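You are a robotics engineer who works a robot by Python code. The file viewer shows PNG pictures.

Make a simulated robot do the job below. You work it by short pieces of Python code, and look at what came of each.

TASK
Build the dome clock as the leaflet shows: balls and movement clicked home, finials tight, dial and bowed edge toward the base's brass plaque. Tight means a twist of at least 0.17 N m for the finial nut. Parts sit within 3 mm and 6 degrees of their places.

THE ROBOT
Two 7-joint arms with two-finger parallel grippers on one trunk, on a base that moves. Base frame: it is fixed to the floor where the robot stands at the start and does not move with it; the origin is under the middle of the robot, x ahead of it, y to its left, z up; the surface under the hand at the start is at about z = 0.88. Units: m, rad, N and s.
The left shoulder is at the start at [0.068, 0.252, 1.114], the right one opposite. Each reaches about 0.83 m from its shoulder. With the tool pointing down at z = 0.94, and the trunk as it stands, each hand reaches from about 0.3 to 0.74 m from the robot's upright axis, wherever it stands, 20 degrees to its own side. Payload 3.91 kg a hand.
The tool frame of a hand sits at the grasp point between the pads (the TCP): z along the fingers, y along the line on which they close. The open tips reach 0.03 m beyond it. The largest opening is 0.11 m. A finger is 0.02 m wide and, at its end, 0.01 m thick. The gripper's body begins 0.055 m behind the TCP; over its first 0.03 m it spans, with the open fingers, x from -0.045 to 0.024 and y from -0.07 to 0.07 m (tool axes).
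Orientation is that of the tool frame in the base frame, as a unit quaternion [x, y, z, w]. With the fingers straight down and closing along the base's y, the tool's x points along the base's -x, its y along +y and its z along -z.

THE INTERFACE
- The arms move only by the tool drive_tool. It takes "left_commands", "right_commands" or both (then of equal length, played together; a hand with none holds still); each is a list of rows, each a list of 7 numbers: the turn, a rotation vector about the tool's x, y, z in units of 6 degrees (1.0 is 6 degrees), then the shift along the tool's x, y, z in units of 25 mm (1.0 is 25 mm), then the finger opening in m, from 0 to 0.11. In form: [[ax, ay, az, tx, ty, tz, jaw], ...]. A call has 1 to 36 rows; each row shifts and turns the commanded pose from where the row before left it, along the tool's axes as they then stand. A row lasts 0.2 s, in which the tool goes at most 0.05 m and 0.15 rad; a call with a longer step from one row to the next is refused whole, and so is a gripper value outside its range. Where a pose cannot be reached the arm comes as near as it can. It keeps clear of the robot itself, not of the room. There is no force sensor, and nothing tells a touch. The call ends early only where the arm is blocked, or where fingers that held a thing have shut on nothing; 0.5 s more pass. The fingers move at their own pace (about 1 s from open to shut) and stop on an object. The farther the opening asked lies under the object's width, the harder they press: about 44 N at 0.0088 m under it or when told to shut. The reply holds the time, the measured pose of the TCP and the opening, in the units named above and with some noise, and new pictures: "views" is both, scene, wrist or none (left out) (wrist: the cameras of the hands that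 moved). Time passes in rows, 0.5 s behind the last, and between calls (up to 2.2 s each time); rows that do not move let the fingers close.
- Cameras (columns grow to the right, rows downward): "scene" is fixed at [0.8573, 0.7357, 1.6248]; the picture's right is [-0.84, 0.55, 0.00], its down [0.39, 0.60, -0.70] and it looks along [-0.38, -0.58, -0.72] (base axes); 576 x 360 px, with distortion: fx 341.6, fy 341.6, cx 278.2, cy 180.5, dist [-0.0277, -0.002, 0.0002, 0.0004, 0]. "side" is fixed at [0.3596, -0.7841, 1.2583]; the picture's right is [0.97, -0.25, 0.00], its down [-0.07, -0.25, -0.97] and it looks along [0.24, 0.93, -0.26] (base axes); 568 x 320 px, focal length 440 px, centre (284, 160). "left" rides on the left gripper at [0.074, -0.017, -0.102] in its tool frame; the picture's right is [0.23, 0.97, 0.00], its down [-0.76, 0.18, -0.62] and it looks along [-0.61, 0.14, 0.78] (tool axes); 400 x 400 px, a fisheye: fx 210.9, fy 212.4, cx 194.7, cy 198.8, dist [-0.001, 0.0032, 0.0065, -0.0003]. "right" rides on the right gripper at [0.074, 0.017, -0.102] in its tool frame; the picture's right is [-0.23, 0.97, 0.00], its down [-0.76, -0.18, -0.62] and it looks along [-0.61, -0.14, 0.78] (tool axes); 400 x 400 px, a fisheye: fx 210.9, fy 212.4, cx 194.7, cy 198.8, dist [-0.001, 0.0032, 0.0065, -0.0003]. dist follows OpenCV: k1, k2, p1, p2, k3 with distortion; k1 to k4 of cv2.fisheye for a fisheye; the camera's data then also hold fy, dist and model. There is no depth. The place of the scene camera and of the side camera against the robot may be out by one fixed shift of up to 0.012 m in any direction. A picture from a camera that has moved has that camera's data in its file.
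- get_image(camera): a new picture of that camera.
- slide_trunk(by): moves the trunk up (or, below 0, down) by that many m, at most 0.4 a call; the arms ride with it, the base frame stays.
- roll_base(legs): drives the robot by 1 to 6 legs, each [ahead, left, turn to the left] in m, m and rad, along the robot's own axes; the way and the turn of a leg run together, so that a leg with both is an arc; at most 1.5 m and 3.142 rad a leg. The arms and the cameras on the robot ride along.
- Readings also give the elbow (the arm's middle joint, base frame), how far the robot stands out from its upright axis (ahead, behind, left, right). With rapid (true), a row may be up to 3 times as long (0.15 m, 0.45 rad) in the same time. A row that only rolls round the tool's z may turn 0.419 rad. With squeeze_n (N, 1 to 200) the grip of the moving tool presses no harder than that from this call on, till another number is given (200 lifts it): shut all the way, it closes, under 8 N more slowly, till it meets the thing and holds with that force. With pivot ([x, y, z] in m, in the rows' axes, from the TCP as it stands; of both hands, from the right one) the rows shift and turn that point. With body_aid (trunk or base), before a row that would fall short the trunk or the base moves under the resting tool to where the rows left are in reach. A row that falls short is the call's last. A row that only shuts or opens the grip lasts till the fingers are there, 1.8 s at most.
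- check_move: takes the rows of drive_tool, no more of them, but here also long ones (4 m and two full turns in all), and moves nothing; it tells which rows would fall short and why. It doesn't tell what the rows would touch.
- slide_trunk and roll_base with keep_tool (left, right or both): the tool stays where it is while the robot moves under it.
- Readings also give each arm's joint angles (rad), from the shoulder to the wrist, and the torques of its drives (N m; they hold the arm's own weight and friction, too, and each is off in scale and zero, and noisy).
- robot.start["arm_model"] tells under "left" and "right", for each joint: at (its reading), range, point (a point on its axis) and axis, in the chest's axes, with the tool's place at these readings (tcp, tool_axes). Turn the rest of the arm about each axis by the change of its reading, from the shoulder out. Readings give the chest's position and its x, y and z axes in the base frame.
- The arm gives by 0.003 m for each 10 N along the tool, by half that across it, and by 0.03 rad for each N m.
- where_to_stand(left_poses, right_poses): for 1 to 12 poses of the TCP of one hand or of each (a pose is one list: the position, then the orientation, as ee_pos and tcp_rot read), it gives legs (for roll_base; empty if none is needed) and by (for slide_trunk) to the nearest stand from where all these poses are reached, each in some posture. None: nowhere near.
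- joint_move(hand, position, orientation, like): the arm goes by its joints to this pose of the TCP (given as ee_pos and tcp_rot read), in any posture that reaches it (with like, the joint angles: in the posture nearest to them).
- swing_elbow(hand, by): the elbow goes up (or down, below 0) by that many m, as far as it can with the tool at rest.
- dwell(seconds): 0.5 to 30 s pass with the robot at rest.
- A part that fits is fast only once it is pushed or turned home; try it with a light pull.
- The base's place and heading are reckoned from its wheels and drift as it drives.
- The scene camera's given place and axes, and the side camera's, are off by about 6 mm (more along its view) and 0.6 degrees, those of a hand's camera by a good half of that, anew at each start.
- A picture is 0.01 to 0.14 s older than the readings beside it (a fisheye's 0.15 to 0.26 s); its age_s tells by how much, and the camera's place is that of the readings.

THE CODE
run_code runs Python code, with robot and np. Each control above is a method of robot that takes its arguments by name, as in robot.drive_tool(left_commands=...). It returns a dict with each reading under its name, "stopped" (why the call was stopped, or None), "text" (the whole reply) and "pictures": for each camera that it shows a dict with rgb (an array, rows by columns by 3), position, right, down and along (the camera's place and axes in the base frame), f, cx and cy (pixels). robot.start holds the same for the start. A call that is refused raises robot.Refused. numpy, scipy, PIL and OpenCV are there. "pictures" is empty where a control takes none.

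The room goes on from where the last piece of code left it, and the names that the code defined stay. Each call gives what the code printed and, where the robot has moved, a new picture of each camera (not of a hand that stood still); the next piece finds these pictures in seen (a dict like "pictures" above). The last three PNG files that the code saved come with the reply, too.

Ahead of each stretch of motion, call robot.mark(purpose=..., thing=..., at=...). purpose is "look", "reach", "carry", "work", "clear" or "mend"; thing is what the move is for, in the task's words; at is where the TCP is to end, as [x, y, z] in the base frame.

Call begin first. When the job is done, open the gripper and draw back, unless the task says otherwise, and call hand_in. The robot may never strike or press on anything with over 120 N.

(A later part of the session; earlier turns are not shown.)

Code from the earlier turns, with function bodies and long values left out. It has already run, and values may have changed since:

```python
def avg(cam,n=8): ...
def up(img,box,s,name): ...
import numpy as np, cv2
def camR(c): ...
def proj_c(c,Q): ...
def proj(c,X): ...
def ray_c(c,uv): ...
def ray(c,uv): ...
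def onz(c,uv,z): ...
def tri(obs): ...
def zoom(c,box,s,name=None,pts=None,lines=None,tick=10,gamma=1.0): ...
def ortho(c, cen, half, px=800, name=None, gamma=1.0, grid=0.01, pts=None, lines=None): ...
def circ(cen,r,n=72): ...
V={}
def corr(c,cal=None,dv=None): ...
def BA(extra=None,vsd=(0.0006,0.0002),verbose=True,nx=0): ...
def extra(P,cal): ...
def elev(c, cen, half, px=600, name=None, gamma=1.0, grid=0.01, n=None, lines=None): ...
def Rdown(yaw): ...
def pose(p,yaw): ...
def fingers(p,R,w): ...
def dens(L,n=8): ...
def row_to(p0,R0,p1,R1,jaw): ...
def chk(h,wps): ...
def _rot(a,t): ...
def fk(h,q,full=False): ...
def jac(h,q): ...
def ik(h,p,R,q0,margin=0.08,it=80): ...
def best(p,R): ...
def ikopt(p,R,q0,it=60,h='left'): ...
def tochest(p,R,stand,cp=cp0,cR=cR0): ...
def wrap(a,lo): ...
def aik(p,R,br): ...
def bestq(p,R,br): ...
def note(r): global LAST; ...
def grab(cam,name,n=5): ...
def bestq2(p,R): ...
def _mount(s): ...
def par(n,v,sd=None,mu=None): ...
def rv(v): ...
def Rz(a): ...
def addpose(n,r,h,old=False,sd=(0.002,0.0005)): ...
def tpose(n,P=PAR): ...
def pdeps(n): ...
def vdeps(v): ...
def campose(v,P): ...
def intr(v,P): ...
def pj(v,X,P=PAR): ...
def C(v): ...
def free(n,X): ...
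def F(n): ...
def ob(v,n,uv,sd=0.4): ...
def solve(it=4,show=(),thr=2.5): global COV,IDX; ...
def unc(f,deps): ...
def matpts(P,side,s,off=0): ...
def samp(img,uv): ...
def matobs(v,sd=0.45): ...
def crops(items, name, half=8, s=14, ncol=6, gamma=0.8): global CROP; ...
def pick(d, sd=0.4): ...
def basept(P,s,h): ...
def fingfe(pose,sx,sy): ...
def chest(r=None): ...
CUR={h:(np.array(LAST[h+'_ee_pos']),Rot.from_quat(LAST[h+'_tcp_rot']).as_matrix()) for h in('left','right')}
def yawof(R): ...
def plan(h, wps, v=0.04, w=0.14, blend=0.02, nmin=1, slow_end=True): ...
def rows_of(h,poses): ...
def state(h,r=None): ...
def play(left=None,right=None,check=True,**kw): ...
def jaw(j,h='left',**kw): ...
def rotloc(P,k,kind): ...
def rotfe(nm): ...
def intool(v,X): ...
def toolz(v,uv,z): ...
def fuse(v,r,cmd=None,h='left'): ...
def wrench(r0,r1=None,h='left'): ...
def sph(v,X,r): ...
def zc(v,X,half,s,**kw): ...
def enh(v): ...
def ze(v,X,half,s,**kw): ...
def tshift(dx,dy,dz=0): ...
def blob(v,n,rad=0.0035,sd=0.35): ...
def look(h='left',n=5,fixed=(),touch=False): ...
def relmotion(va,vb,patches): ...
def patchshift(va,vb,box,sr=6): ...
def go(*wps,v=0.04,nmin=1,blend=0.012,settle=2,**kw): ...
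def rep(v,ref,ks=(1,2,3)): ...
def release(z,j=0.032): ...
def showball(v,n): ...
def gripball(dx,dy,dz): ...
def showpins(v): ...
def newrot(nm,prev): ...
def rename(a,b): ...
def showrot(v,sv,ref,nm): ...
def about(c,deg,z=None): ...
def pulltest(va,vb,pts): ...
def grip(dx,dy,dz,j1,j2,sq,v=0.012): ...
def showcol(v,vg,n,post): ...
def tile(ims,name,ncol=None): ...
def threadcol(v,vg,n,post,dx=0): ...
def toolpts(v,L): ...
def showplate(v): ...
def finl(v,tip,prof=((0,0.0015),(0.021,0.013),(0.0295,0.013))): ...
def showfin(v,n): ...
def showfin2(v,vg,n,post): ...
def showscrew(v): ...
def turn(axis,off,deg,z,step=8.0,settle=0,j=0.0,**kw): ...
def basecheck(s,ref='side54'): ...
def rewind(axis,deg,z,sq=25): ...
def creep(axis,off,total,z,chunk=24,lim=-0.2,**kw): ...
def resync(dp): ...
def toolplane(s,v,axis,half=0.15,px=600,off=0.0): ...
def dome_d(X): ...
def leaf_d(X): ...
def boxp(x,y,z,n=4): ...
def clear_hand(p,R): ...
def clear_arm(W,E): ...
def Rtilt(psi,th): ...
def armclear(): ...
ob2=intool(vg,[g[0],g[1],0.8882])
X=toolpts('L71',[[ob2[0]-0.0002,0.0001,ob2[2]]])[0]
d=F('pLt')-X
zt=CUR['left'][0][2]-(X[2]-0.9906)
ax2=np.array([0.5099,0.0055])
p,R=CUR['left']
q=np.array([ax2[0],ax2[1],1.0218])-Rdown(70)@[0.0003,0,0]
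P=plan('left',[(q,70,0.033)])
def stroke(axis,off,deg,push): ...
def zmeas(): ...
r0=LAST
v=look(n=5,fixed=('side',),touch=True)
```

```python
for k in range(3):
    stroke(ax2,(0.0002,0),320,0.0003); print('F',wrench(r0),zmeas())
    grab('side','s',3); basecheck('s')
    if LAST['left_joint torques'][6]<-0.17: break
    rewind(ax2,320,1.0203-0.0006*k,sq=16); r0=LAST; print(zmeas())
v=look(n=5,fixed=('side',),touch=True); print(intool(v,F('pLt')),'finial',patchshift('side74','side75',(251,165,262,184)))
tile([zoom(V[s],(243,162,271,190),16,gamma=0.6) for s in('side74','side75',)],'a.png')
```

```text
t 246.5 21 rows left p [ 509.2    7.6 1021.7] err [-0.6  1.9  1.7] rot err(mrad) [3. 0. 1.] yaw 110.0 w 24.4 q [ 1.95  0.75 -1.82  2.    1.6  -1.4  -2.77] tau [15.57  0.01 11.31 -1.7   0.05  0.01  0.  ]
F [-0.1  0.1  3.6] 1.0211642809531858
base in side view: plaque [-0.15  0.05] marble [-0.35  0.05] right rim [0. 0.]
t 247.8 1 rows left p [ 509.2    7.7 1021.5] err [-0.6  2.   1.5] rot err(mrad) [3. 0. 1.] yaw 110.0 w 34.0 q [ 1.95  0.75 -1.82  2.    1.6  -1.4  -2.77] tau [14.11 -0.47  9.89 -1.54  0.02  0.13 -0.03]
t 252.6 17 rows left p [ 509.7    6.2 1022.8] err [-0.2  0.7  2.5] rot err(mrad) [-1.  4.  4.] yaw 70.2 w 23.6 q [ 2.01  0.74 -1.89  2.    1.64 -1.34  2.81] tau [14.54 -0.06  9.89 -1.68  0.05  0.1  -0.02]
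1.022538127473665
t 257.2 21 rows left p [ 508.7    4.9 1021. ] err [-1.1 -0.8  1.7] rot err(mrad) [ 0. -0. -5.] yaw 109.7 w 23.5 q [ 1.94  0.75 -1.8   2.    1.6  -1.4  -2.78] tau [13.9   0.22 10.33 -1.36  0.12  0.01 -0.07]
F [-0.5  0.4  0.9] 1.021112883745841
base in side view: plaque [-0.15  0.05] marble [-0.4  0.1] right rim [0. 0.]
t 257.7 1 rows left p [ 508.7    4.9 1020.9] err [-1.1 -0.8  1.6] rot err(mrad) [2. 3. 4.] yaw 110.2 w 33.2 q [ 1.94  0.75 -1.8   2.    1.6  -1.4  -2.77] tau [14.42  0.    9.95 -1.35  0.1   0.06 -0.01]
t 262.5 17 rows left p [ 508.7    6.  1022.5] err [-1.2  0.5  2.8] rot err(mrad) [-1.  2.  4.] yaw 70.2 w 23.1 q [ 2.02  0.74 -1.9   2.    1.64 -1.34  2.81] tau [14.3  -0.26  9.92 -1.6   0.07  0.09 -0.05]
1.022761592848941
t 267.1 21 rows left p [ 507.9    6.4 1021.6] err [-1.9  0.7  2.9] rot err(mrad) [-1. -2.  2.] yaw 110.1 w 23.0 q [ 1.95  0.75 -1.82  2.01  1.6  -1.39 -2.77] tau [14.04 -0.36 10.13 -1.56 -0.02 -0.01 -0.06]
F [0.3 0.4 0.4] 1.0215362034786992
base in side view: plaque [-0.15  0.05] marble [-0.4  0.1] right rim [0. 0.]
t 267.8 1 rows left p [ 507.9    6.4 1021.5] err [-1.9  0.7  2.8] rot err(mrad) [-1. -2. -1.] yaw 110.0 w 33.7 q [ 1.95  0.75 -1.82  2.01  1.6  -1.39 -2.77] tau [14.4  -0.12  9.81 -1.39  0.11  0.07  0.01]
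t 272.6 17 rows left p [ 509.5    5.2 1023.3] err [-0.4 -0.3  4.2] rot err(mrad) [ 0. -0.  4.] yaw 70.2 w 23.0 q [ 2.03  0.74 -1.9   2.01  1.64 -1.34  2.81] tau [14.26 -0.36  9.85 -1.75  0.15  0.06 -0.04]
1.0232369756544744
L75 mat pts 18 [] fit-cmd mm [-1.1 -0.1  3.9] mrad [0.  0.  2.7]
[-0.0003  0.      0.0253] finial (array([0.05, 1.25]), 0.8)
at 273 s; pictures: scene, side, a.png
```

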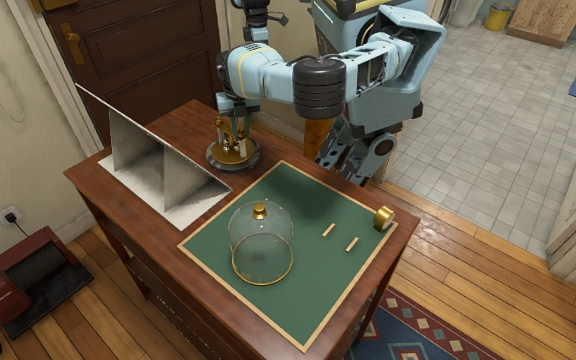

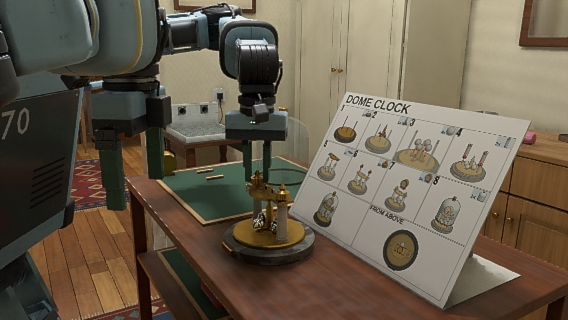

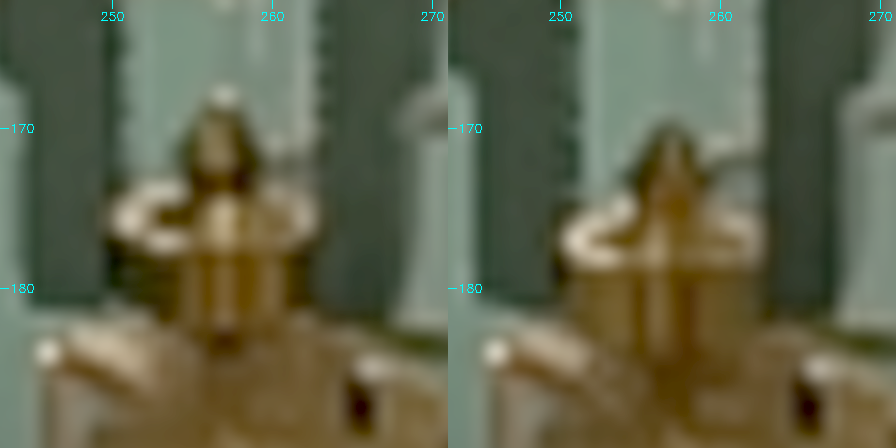

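```python
resync([0,0,0.0039])
stroke(ax2,(0.0,0),128,0.0002)
hit=LAST['left_joint torques'][6]<-0.17 or creep(ax2,(0,0),160,CUR['left'][0][2]-0.0002,chunk=16,lim=-0.17,squeeze_n=18)
if hit and LAST['left_joint torques'][6]>-0.35:
    hit=creep(ax2,(0,0),30,CUR['left'][0][2],chunk=6,lim=-0.35,squeeze_n=28)
v=look(n=5,fixed=('side',),touch=True); basecheck('side76'); showscrew(v)
```

```text
t 274.8 9 rows left p [ 509.4    5.3 1022.9] err [-0.5 -0.2  0.4] rot err(mrad) [-2. -3.  2.] yaw -57.9 w 22.6 q [ 1.99  0.74 -1.86  2.01  1.62 -1.36  0.58] tau [14.09 -0.7  10.21 -1.82  0.11 -0.07 -0.08]
 16 deg tau7 -0.09 lag mrad 2 z 1022.9 w 22.5 F [-3.5 -1.1  0. ] q7 0.30 
 32 deg tau7 -0.14 lag mrad 3 z 1022.9 w 22.5 F [0.8 0.6 0.8] q7 0.02 
 48 deg tau7 -0.23 lag mrad 8 z 1022.8 w 22.5 F [0.3 0.3 0.3] q7 -0.25 
  6 deg tau7 -0.29 lag mrad 7 z 1022.8 w 22.6 F [ 0.8 -0.7 -0.4] q7 -0.36 
 12 deg tau7 -0.39 lag mrad 12 z 1022.8 w 22.4 F [-0.6  0.2  0.6] q7 -0.46 
L76 mat pts 13 [] fit-cmd mm [-1.9  0.1  0.3] mrad [-0.4  1.4 15.5]
base in side view: plaque [-0.1  0. ] marble [-0.4  0.1] right rim [0. 0.]
at 278 s; pictures: scene, left, side, a.png
```

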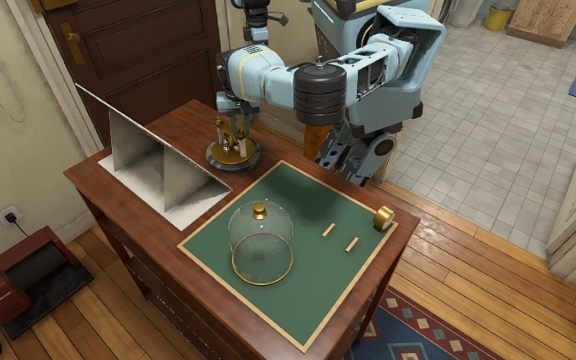

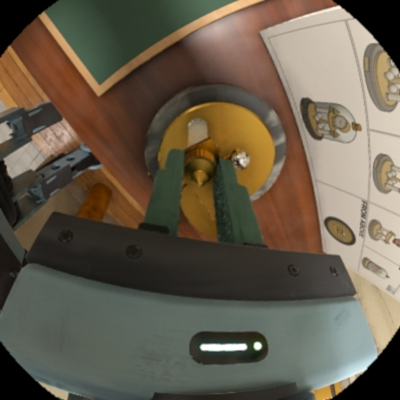

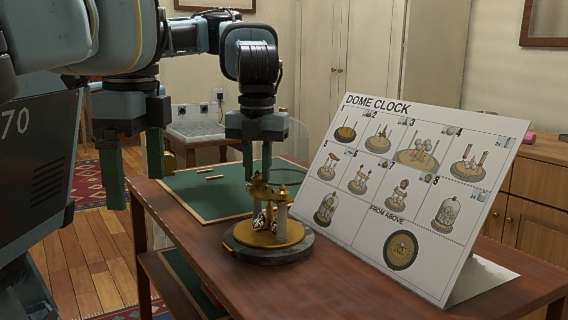

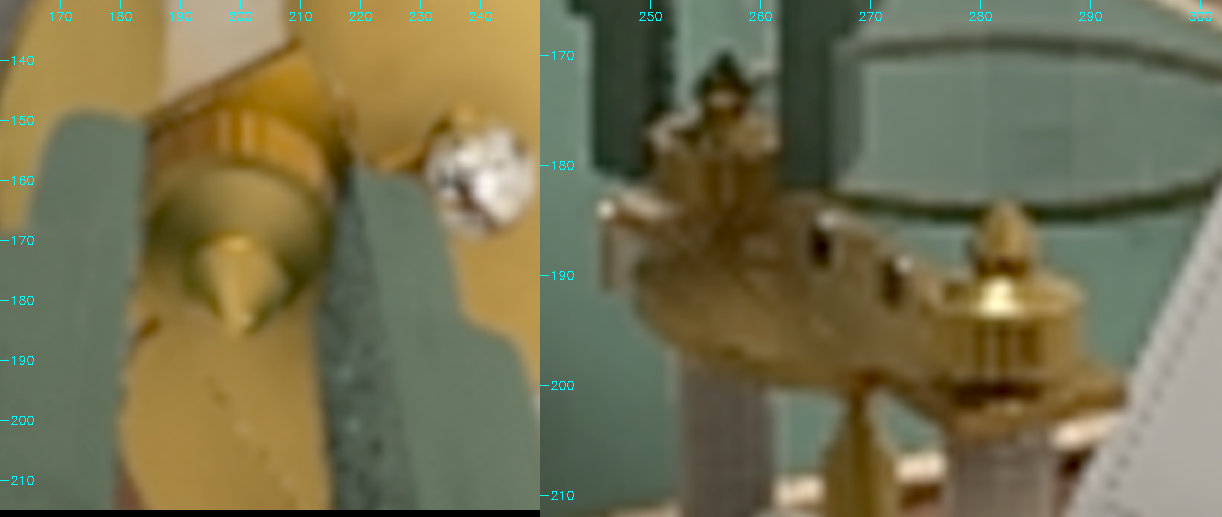

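```python
M=dict(c=np.array([0.3335,0.429,0.925]),a=107.0,r=0.0275,t=0.032,fw=0.04,fd=0.024,fh=0.008,rb=0.0285)
def mvlines(M):
    a=np.radians(M['a']); ax=np.array([np.cos(a),np.sin(a),0]); u=np.array([np.sin(a),-np.cos(a),0]); z=np.array([0,0,1.]); t=np.linspace(0,2*np.pi,49)[:,None]
    L=[M['c']+s*M['t']/2*ax+r*(u*np.cos(t)+z*np.sin(t)) for s,r in((-1,M['r']),(1,M['rb']))]
    for h in(0,M['fh']): L.append(dens([[*(M['c']+i*M['fw']/2*u+j*M['fd']/2*ax)[:2],M.get('z0',0.8882)+h] for i,j in((1,1),(1,-1),(-1,-1),(-1,1),(1,1))]))
    return L
tile([zc(v,M['c']-[0,0,0.008],h,s,gamma=0.55,lines=[pj(v,l) for l in mvlines(M)]) for v,h,s in(('L26',56,5),('L20',56,5),('L50',56,5),('L3',35,8),('side54',16,17.5),('scene54',20,14))],'a.png',3)
```

```text
at 278 s; pictures: a.png
```

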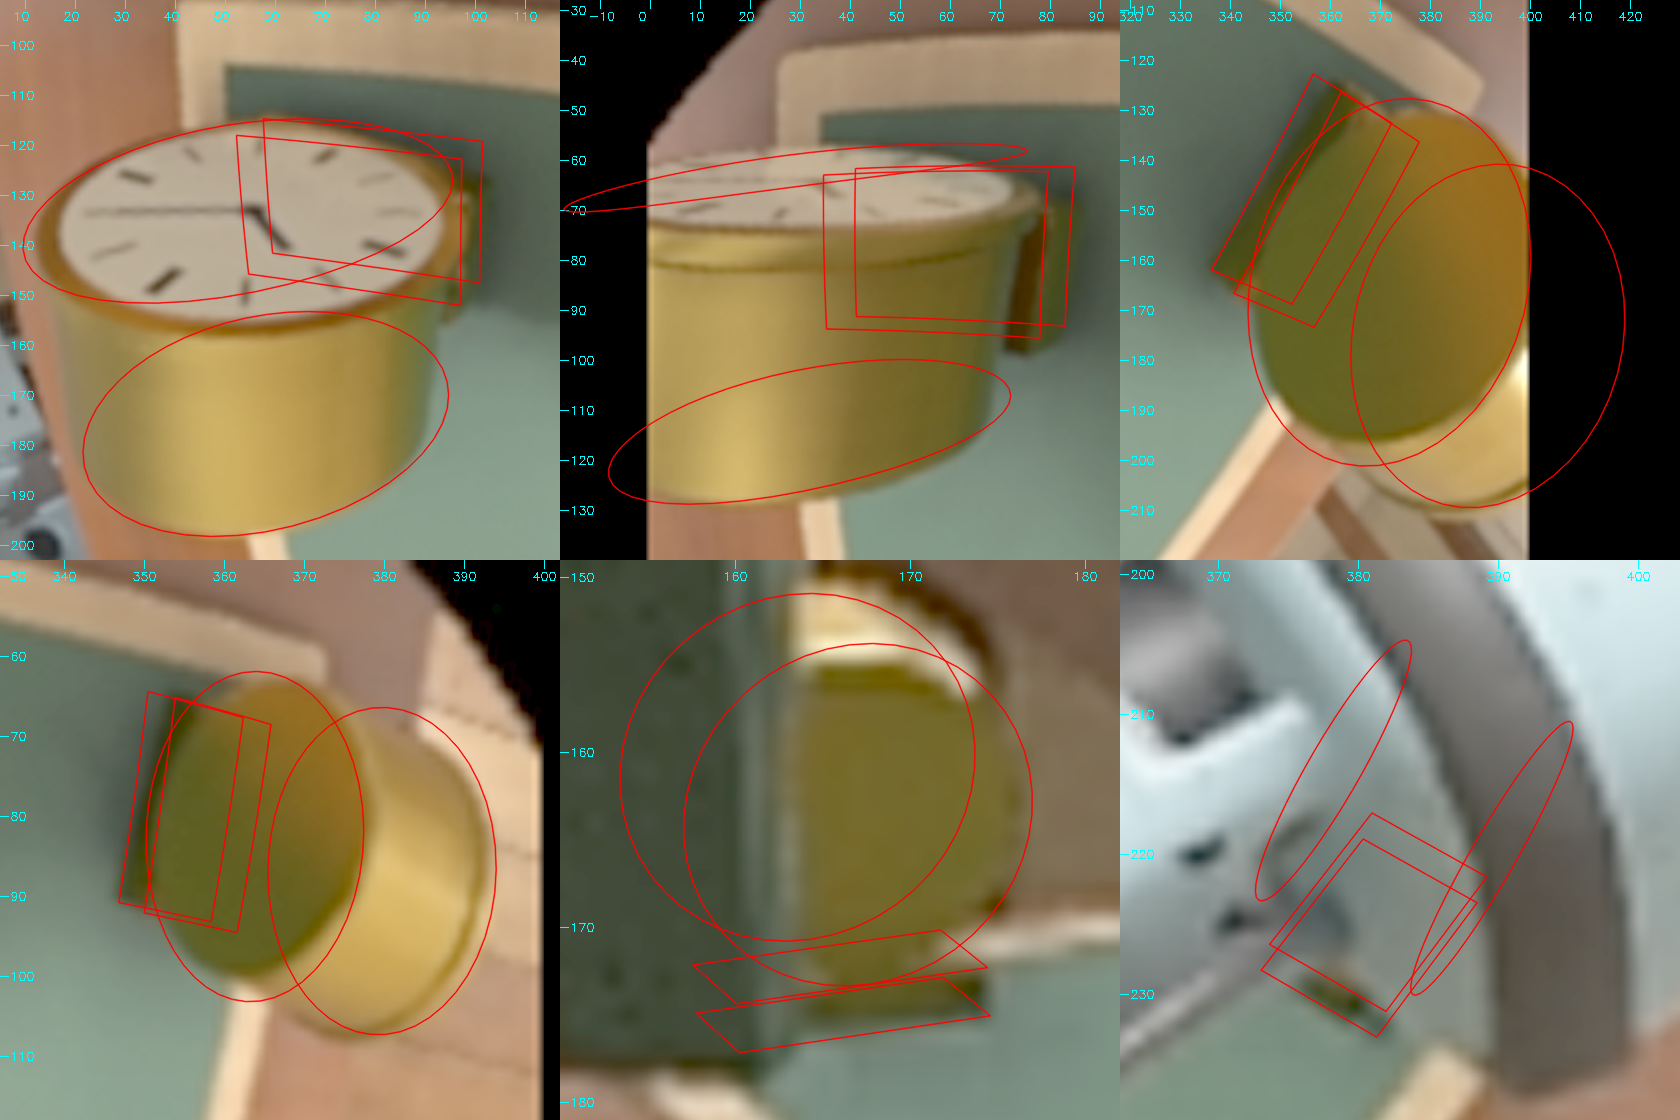

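```python
import inspect
M['a']=100.
res=[]
for v in V:
    try:
        c=C(v); u=pj(v,M['c'])[0]; d=M['c']-c['position']; 
        if d@c['along']>0.02 and 15<u[0]<V[v]['rgb'].shape[1]-15 and 15<u[1]<V[v]['rgb'].shape[0]-15 and v[0] in 'LlR':
            res.append((v,u.round(0),round(np.linalg.norm(d),3),c['position'].round(3)))
    except Exception as e: pass
for r in res: print(r)
ims=[zc(v,M['c'],45,7,gamma=0.8) for v in ['L26','L20','L27','L21','L50','L51']]
tile(ims,'a.png',3)
ims=[zc(v,M['c'],25,12,gamma=0.8) for v in ['L3','scene0','scene44','side0','scene68','side76']]
tile(ims,'b.png',3)
```

```text
('left0', array([264., 130.]), np.float64(0.393), array([0.241, 0.281, 1.277]))
('left1', array([250., 112.]), np.float64(0.496), array([0.241, 0.281, 1.389]))
('left2', array([317.,  36.]), np.float64(0.537), array([0.379, 0.16 , 1.387]))
('L3', array([371.,  85.]), np.float64(0.329), array([0.389, 0.205, 1.159]))
('L20', array([30., 87.]), np.float64(0.148), array([0.417, 0.482, 1.035]))
('L26', array([ 55., 152.]), np.float64(0.15), array([0.388, 0.517, 1.034]))
('L27', array([ 47., 161.]), np.float64(0.14), array([0.387, 0.516, 1.021]))
('L50', array([380., 169.]), np.float64(0.186), array([0.356, 0.279, 1.031]))
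('L56', array([285., 298.]), np.float64(0.664), array([ 0.529, -0.161,  1.16 ]))
('L57', array([288., 309.]), np.float64(0.651), array([ 0.529, -0.16 ,  1.122]))
('L60', array([157., 323.]), np.float64(0.654), array([ 0.576, -0.146,  1.121]))
('L62', array([156., 322.]), np.float64(0.655), array([ 0.578, -0.146,  1.12 ]))
('L63', array([123., 316.]), np.float64(0.652), array([ 0.588, -0.138,  1.12 ]))
('L64', array([281., 312.]), np.float64(0.652), array([ 0.532, -0.16 ,  1.121]))
('L65', array([124., 317.]), np.float64(0.652), array([ 0.588, -0.139,  1.12 ]))
('L68', array([246., 256.]), np.float64(0.554), array([0.789, 0.182, 1.12 ]))
('L69', array([248., 293.]), np.float64(0.528), array([0.789, 0.181, 1.025]))
('L70', array([249., 304.]), np.float64(0.524), array([0.79 , 0.182, 0.998]))
('L71', array([282., 252.]), np.float64(0.587), array([ 0.491, -0.095,  1.137]))
('L72', array([284., 263.]), np.float64(0.576), array([ 0.492, -0.096,  1.102]))
('L73', array([286., 299.]), np.float64(0.56), array([ 0.503, -0.067,  1.122]))
('L74', array([286., 299.]), np.float64(0.56), array([ 0.502, -0.068,  1.122]))
('L75', array([286., 299.]), np.float64(0.561), array([ 0.502, -0.068,  1.122]))
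at 278 s; pictures: a.png, b.png
```

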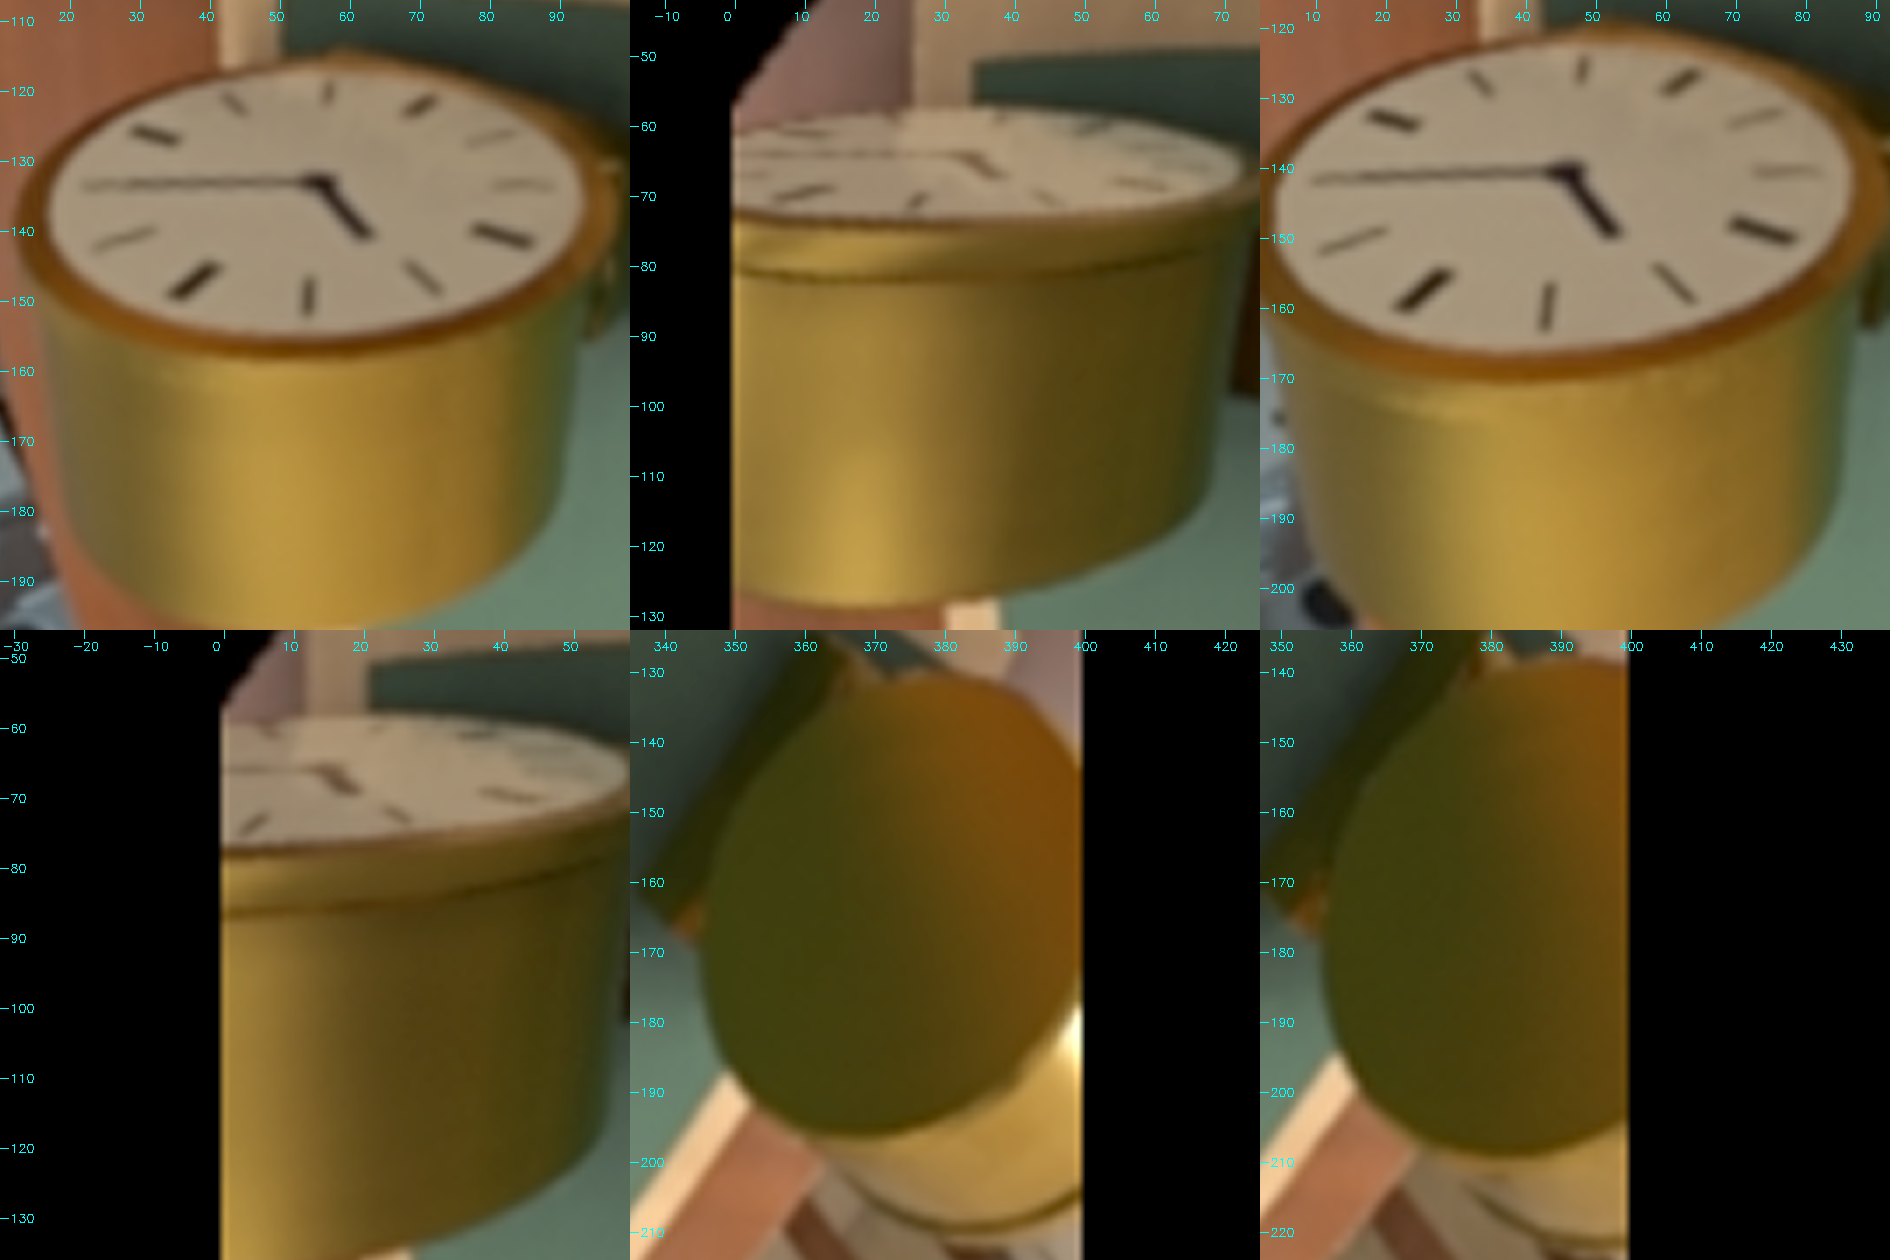

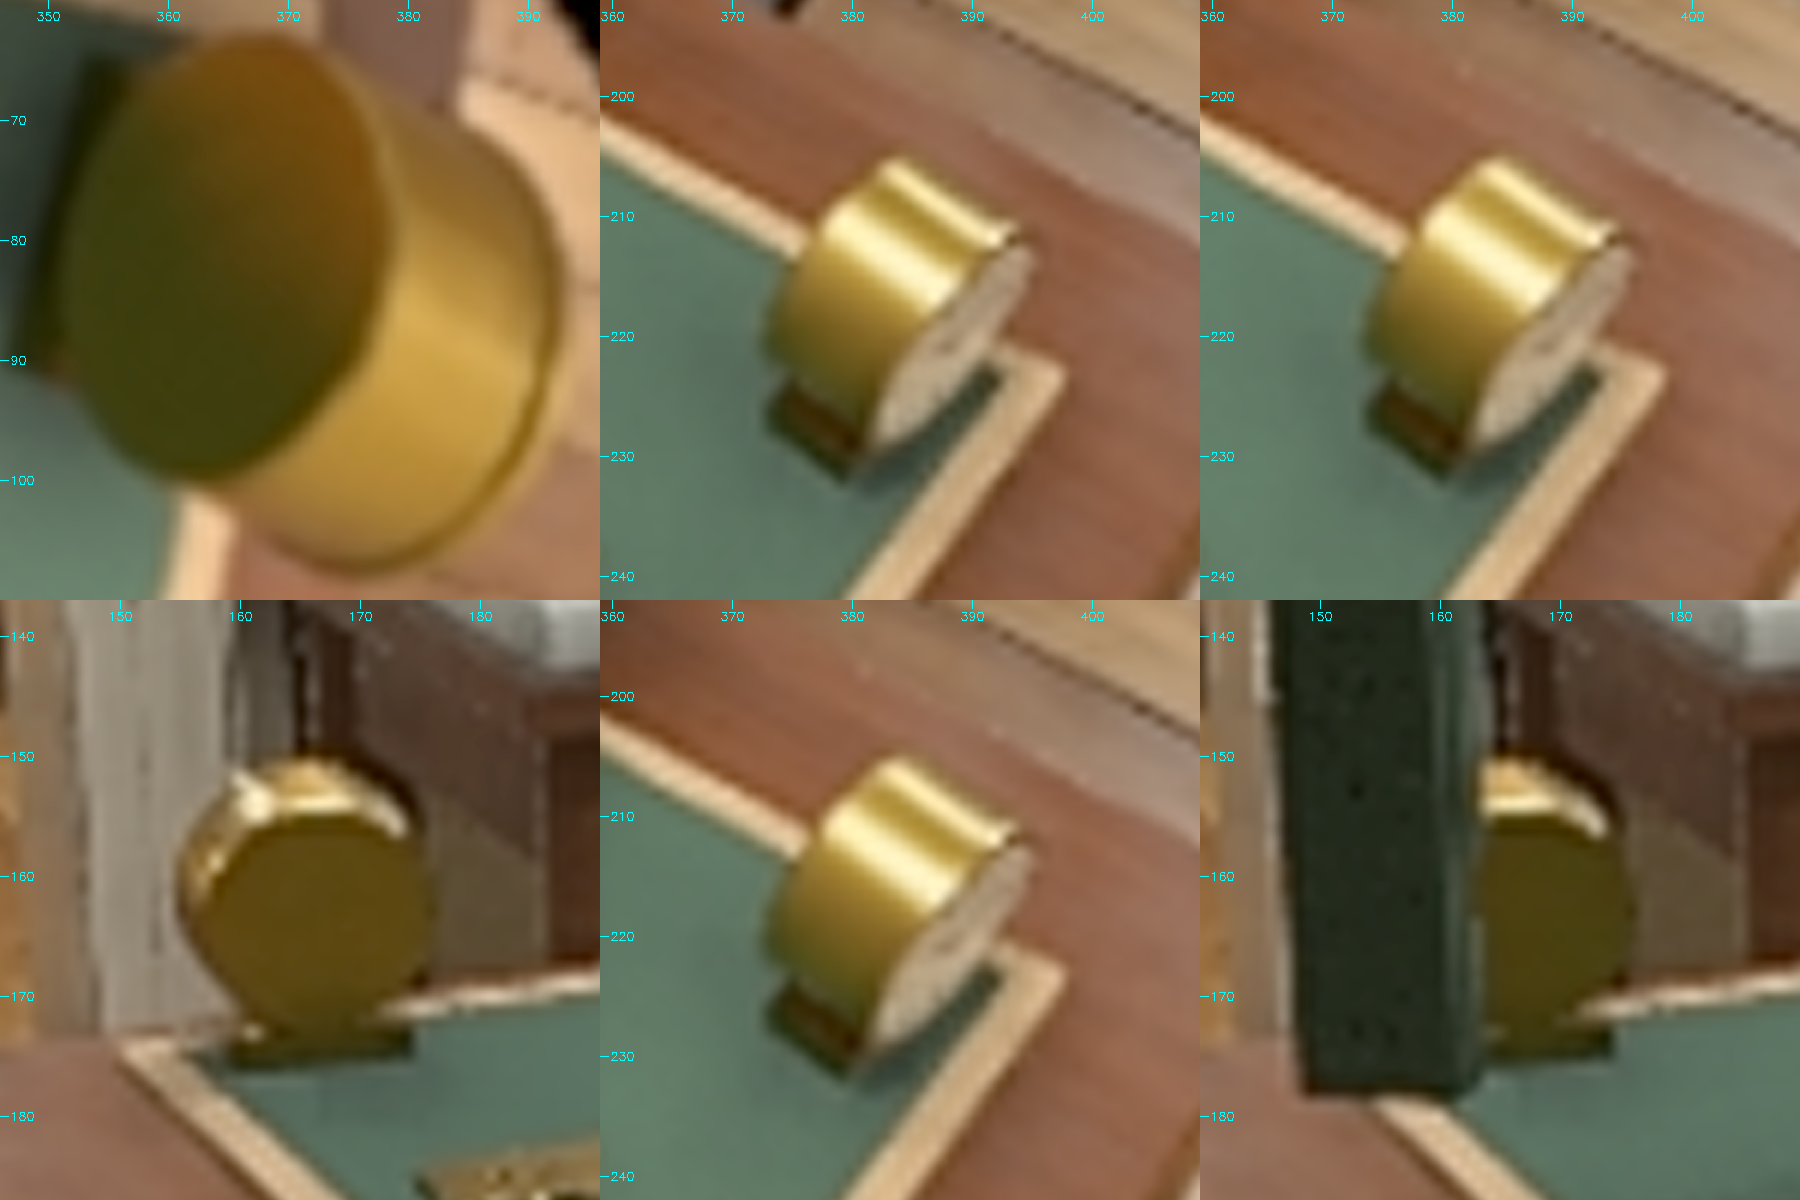

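```python
from scipy.optimize import least_squares
def T(o,t0,L,s=7): return np.array(o)+(np.array(L,float)-np.array(t0))/s
mk={'L26':T((10,107),(0,0),[(155,135),(234,103),(329,93),(421,107),(490,139),(523,185),(504,237),(423,279),(308,297),(194,282),(124,240)]),
    'L27':T((2,116),(1260,0),[(1393,121),(1481,83),(1582,71),(1680,82),(1755,118),(1787,171),(1764,231),(1675,283),(1548,307),(1423,290),(1352,242)])}
hrs=np.array([3,4,5,6,7,8,9,10,11,12,1])
mk2={'L20':([3,6,9,10,11,12],T((-15,42),(630,0),[(806,132),(1093,126),(1140,184),(1046,198),(918,201),(803,193)])),
     'L21':([6,9,10,11],T((-32,46),(0,630),[(477,733),(508,795),(398,816),(254,824)]))}
def axes(a): return np.array([np.cos(a),np.sin(a),0]),np.array([-np.sin(a),np.cos(a),0]),np.array([0,0,1.])
def ring(c,a,off,r,t):
    ax,u,z=axes(a); t=np.asarray(t)[:,None]; return c+off*ax+r*(u*np.sin(t)+z*np.cos(t))
back={'L50':T((335,124),(630,630),[(701,930),(712,1020),(740,1090),(790,1128),(860,1137),(940,1120),(1020,1072),(1075,1010),(1080,765),(1020,697),(950,675),(820,715),(755,790)]),
      'L51':T((347,134),(1260,630),[(1323,960),(1335,1040),(1370,1105),(1430,1147),(1510,1159),(1600,1135),(1345,840),(1420,720),(1570,658)]),
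      'L3':T((346,60),(0,0),[(265,33),(345,85),(389,200),(375,330),(300,440),(200,487),(120,452),(62,310),(100,160),(180,65)],12)}
def cd(P,uv):
    A=P[:-1];B=P[1:];d=B-A; out=[]
    for q in uv:
        t=np.clip(((q-A)*d).sum(1)/(d*d).sum(1),0,1); e=q-(A+t[:,None]*d); i=np.argmin((e*e).sum(1)); out.append(np.sign(d[i,0]*e[i,1]-d[i,1]*e[i,0])*np.linalg.norm(e[i]))
    return np.array(out)
tt=np.linspace(0,2*np.pi,121)
def fres(x):
    c=x[:3];a=x[3];t=x[4];r=x[5];rm=x[6]; R=[]
    for v in mk: R.append((pj(v,ring(c,a,t/2,rm,hrs*np.pi/6))-mk[v]).ravel())
    for v in mk2: R.append((pj(v,ring(c,a,t/2,rm,np.array(mk2[v][0])*np.pi/6))-mk2[v][1]).ravel())
    for v in back: R.append(cd(pj(v,ring(c,a,-t/2,r,tt)),back[v]))
    return np.concatenate(R)
s=least_squares(fres,[*M['c'],np.radians(100),0.032,0.027,0.021],loss='soft_l1',f_scale=0.5,x_scale=[.001]*3+[.02,.001,.001,.001])
print(s.x.round(4),np.degrees(s.x[3]),fres(s.x).round(1))
M.update(c=s.x[:3].copy(),a=np.degrees(s.x[3]),t=s.x[4],r=s.x[5],rb=s.x[5]+0.001)
ims=[zc(v,M['c'],45,7,gamma=0.7,lines=[pj(v,l) for l in mvlines(M)]) for v in ['L26','L20','L27','L21','L50','L51']]
tile(ims,'a.png',3)
ims=[zc(v,M['c'],30,10,gamma=0.7,lines=[pj(v,l) for l in mvlines(M)]) for v in ['L3','scene0','left0','side0','L70','L72']]
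tile(ims,'b.png',3)
```

```text
[0.3341 0.4288 0.9259 1.7138 0.0296 0.0261 0.0195] 98.19583192041625 [-0.3  0.1 -0.3  0.1 -0.2  0.1 -0.2 -0.1  0.1 -0.  -0.1  0.1 -0.5  0.  -0.1 -0.  -0.2 -0.  -0.1 -0.  -0.3 -0.1  0.9 -0.2  0.7 -0.2  0.9 -0.3  1.  -0.   0.9
  0.   0.9  0.   0.5  0.   0.7 -0.2  0.8 -0.3  1.3 -0.2  1.  -0.3 -0.3  0.1 -0.5  0.4 -0.1  0.2 -0.5  0.  -0.7  0.1 -0.5  0.1 -0.3  0.2 -0.1  0.2 -0.6 -0.1
 -0.5 -0.   0.1 -0.4  0.7  0.4 -0.8 -0.8  0.1  1.2  0.   0.2  0.1  0.1 -0.5 -0.1  0.3  0.6  0.2 -0.5 -0.7 -0.3  0.3  0.1  0.1 -0.3 -0.1  0.3 -0.   0.1 -0.1
  0.1 -0.5 -0.7]
at 278 s; pictures: a.png, b.png
```

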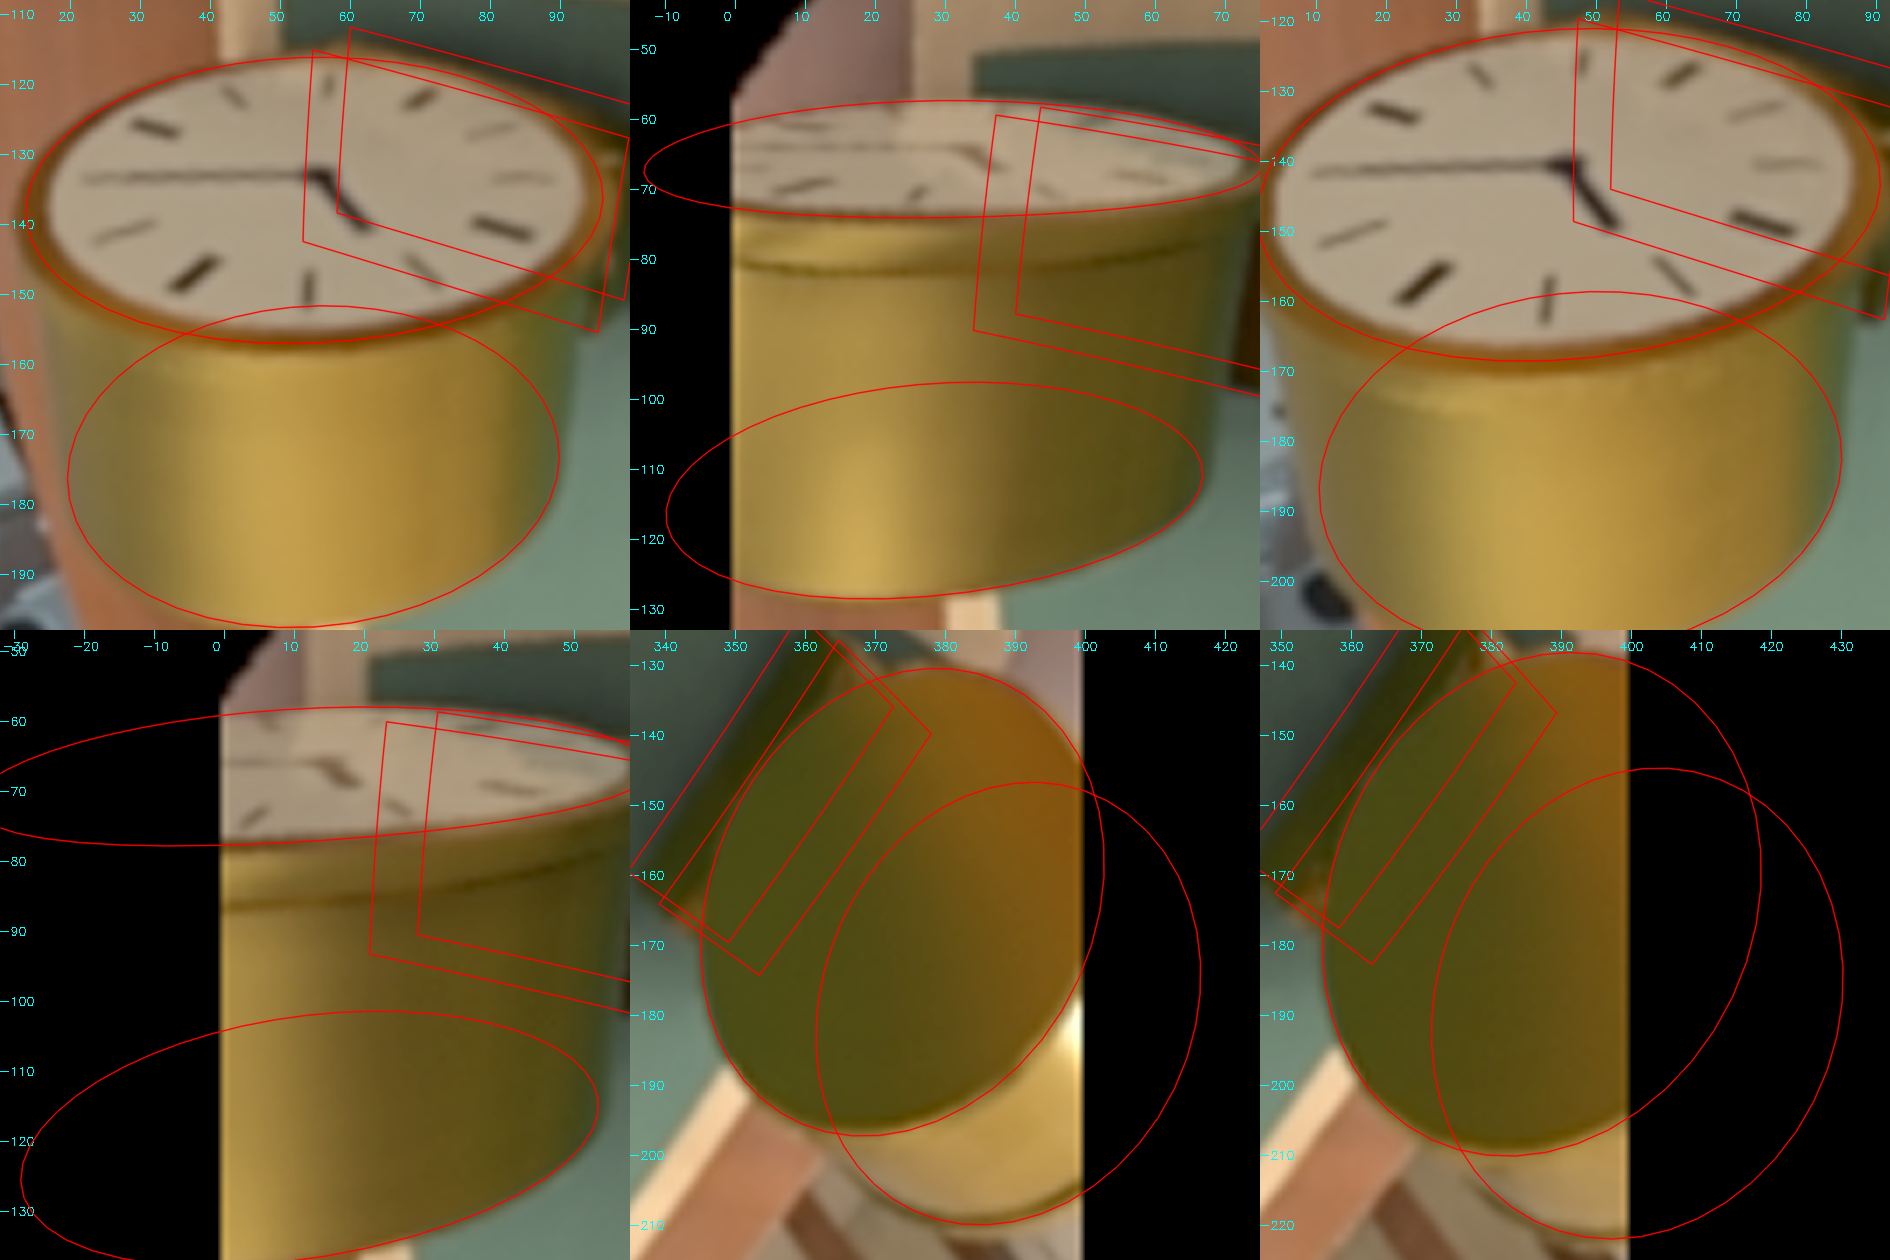

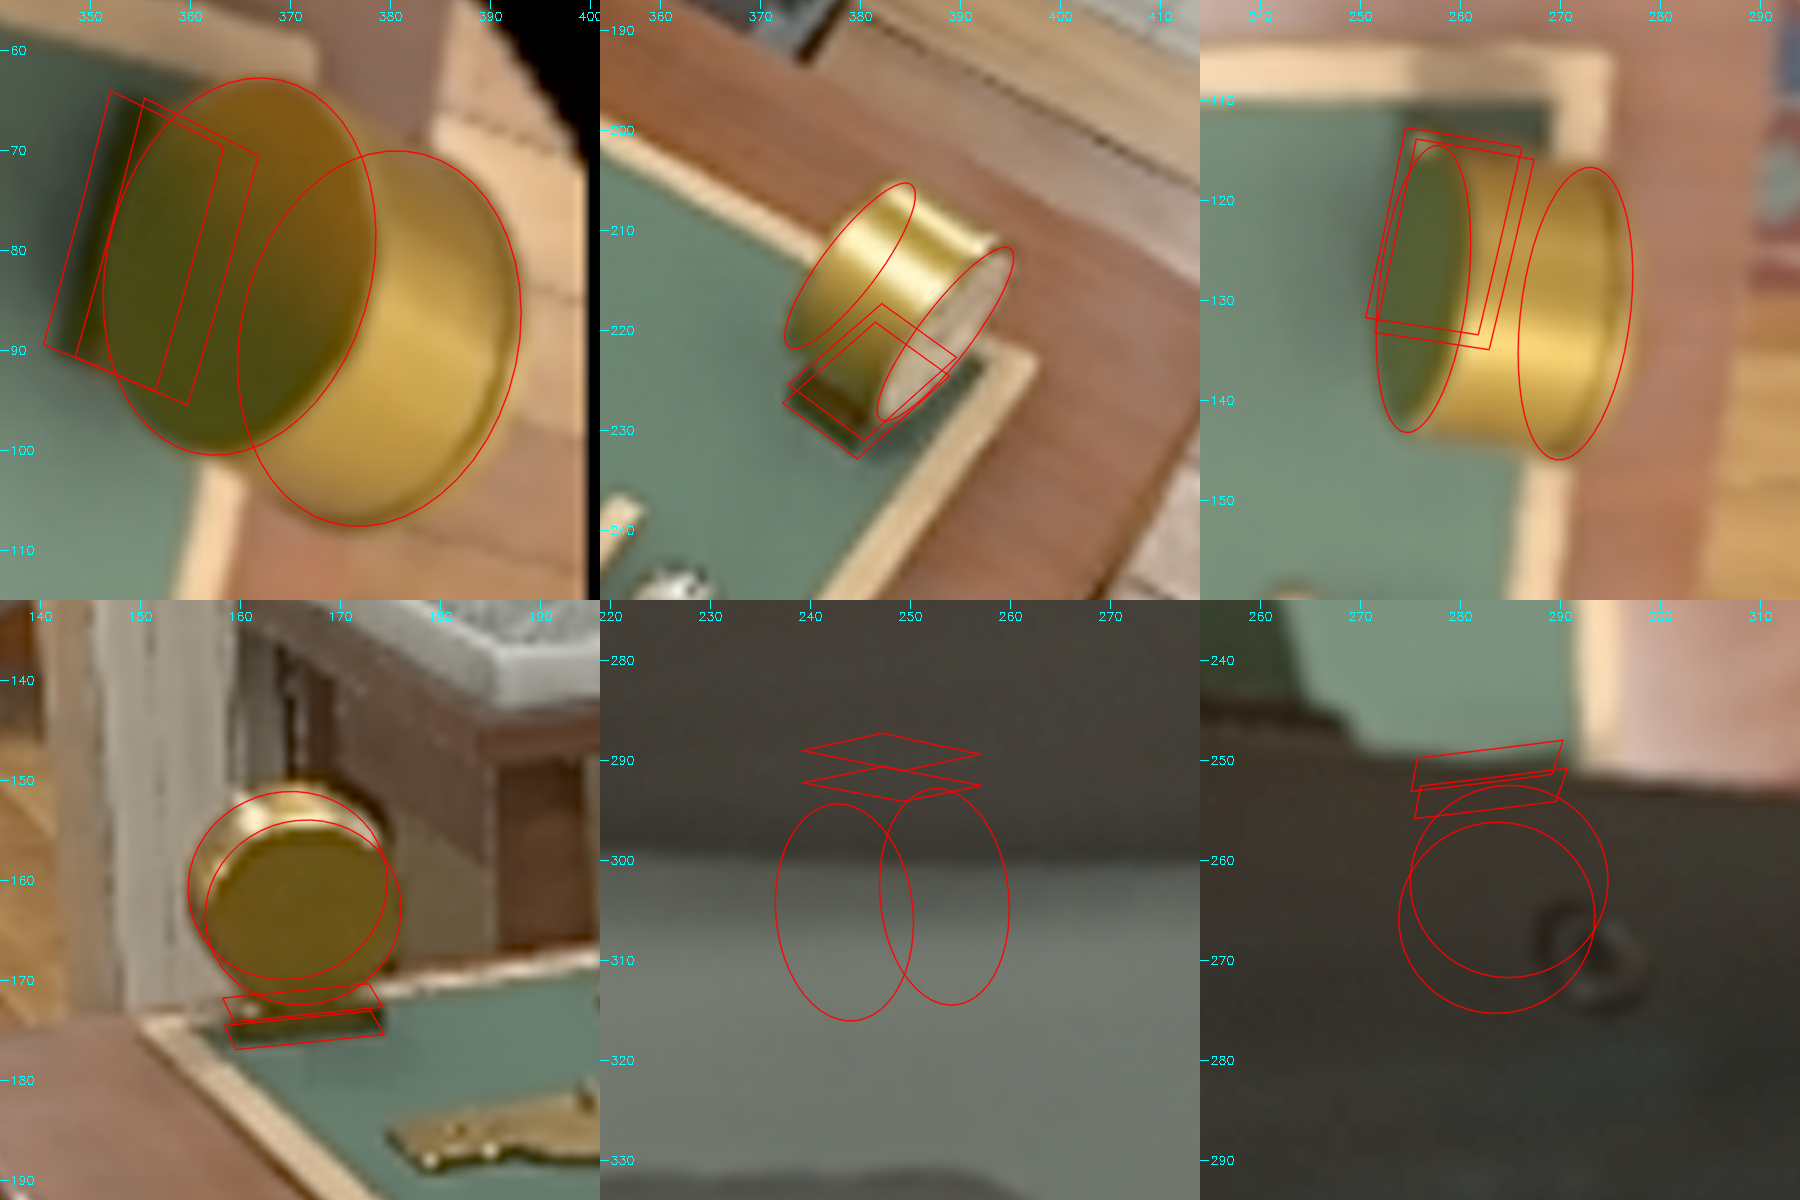

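```python
fc=np.array([*M['c'][:2],0.893])
ims=[zc(v,fc,35,9,gamma=0.5) for v in ['L26','L27','L20','L21','L50','L51']]
tile(ims,'a.png',3)
BC=np.array([0.5220,-0.0404,0.992])
vs=[v for v in V if v[0]=='L' and v[1:].isdigit() and int(v[1:])>=53]
for v in vs: print(v,pj(v,BC).round(0),C(v)['position'].round(3))
ims=[zc(v,BC,35,9,gamma=0.7) for v in ['L56','L58','L59','L60','L71','L72']]
tile(ims,'b.png',3)
```

```text
L53 [[213. 175.]] [0.475 0.02  1.112]
L54 [[ 54. 346.]] [0.535 0.549 1.039]
L55 [[ 51. 353.]] [0.536 0.548 1.019]
L56 [[217. 185.]] [ 0.529 -0.161  1.16 ]
L57 [[220. 211.]] [ 0.529 -0.16   1.122]
L58 [[264. 168.]] [ 0.467 -0.113  1.122]
L59 [[131. 166.]] [ 0.605 -0.066  1.122]
L60 [[180. 213.]] [ 0.576 -0.146  1.121]
L61 [[149. 115.]] [ 0.563 -0.019  1.12 ]
L62 [[181. 214.]] [ 0.578 -0.146  1.12 ]
L63 [[171. 211.]] [ 0.588 -0.138  1.12 ]
L64 [[219. 213.]] [ 0.532 -0.16   1.121]
L65 [[172. 212.]] [ 0.588 -0.139  1.12 ]
L66 [[137. 131.]] [ 0.58  -0.029  1.119]
L67 [[132. 143.]] [ 0.591 -0.04   1.119]
L68 [[472. 153.]] [0.789 0.182 1.12 ]
L69 [[516. 216.]] [0.789 0.181 1.025]
L70 [[528. 239.]] [0.79  0.182 0.998]
L71 [[173.  82.]] [ 0.491 -0.095  1.137]
L72 [[167. 105.]] [ 0.492 -0.096  1.102]
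L73 [[168. 102.]] [ 0.503 -0.067  1.122]
L74 [[167. 103.]] [ 0.502 -0.068  1.122]
L75 [[169. 103.]] [ 0.502 -0.068  1.122]
L76 [[227. 209.]] [0.524 0.078 1.122]
at 278 s; pictures: a.png, b.png
```

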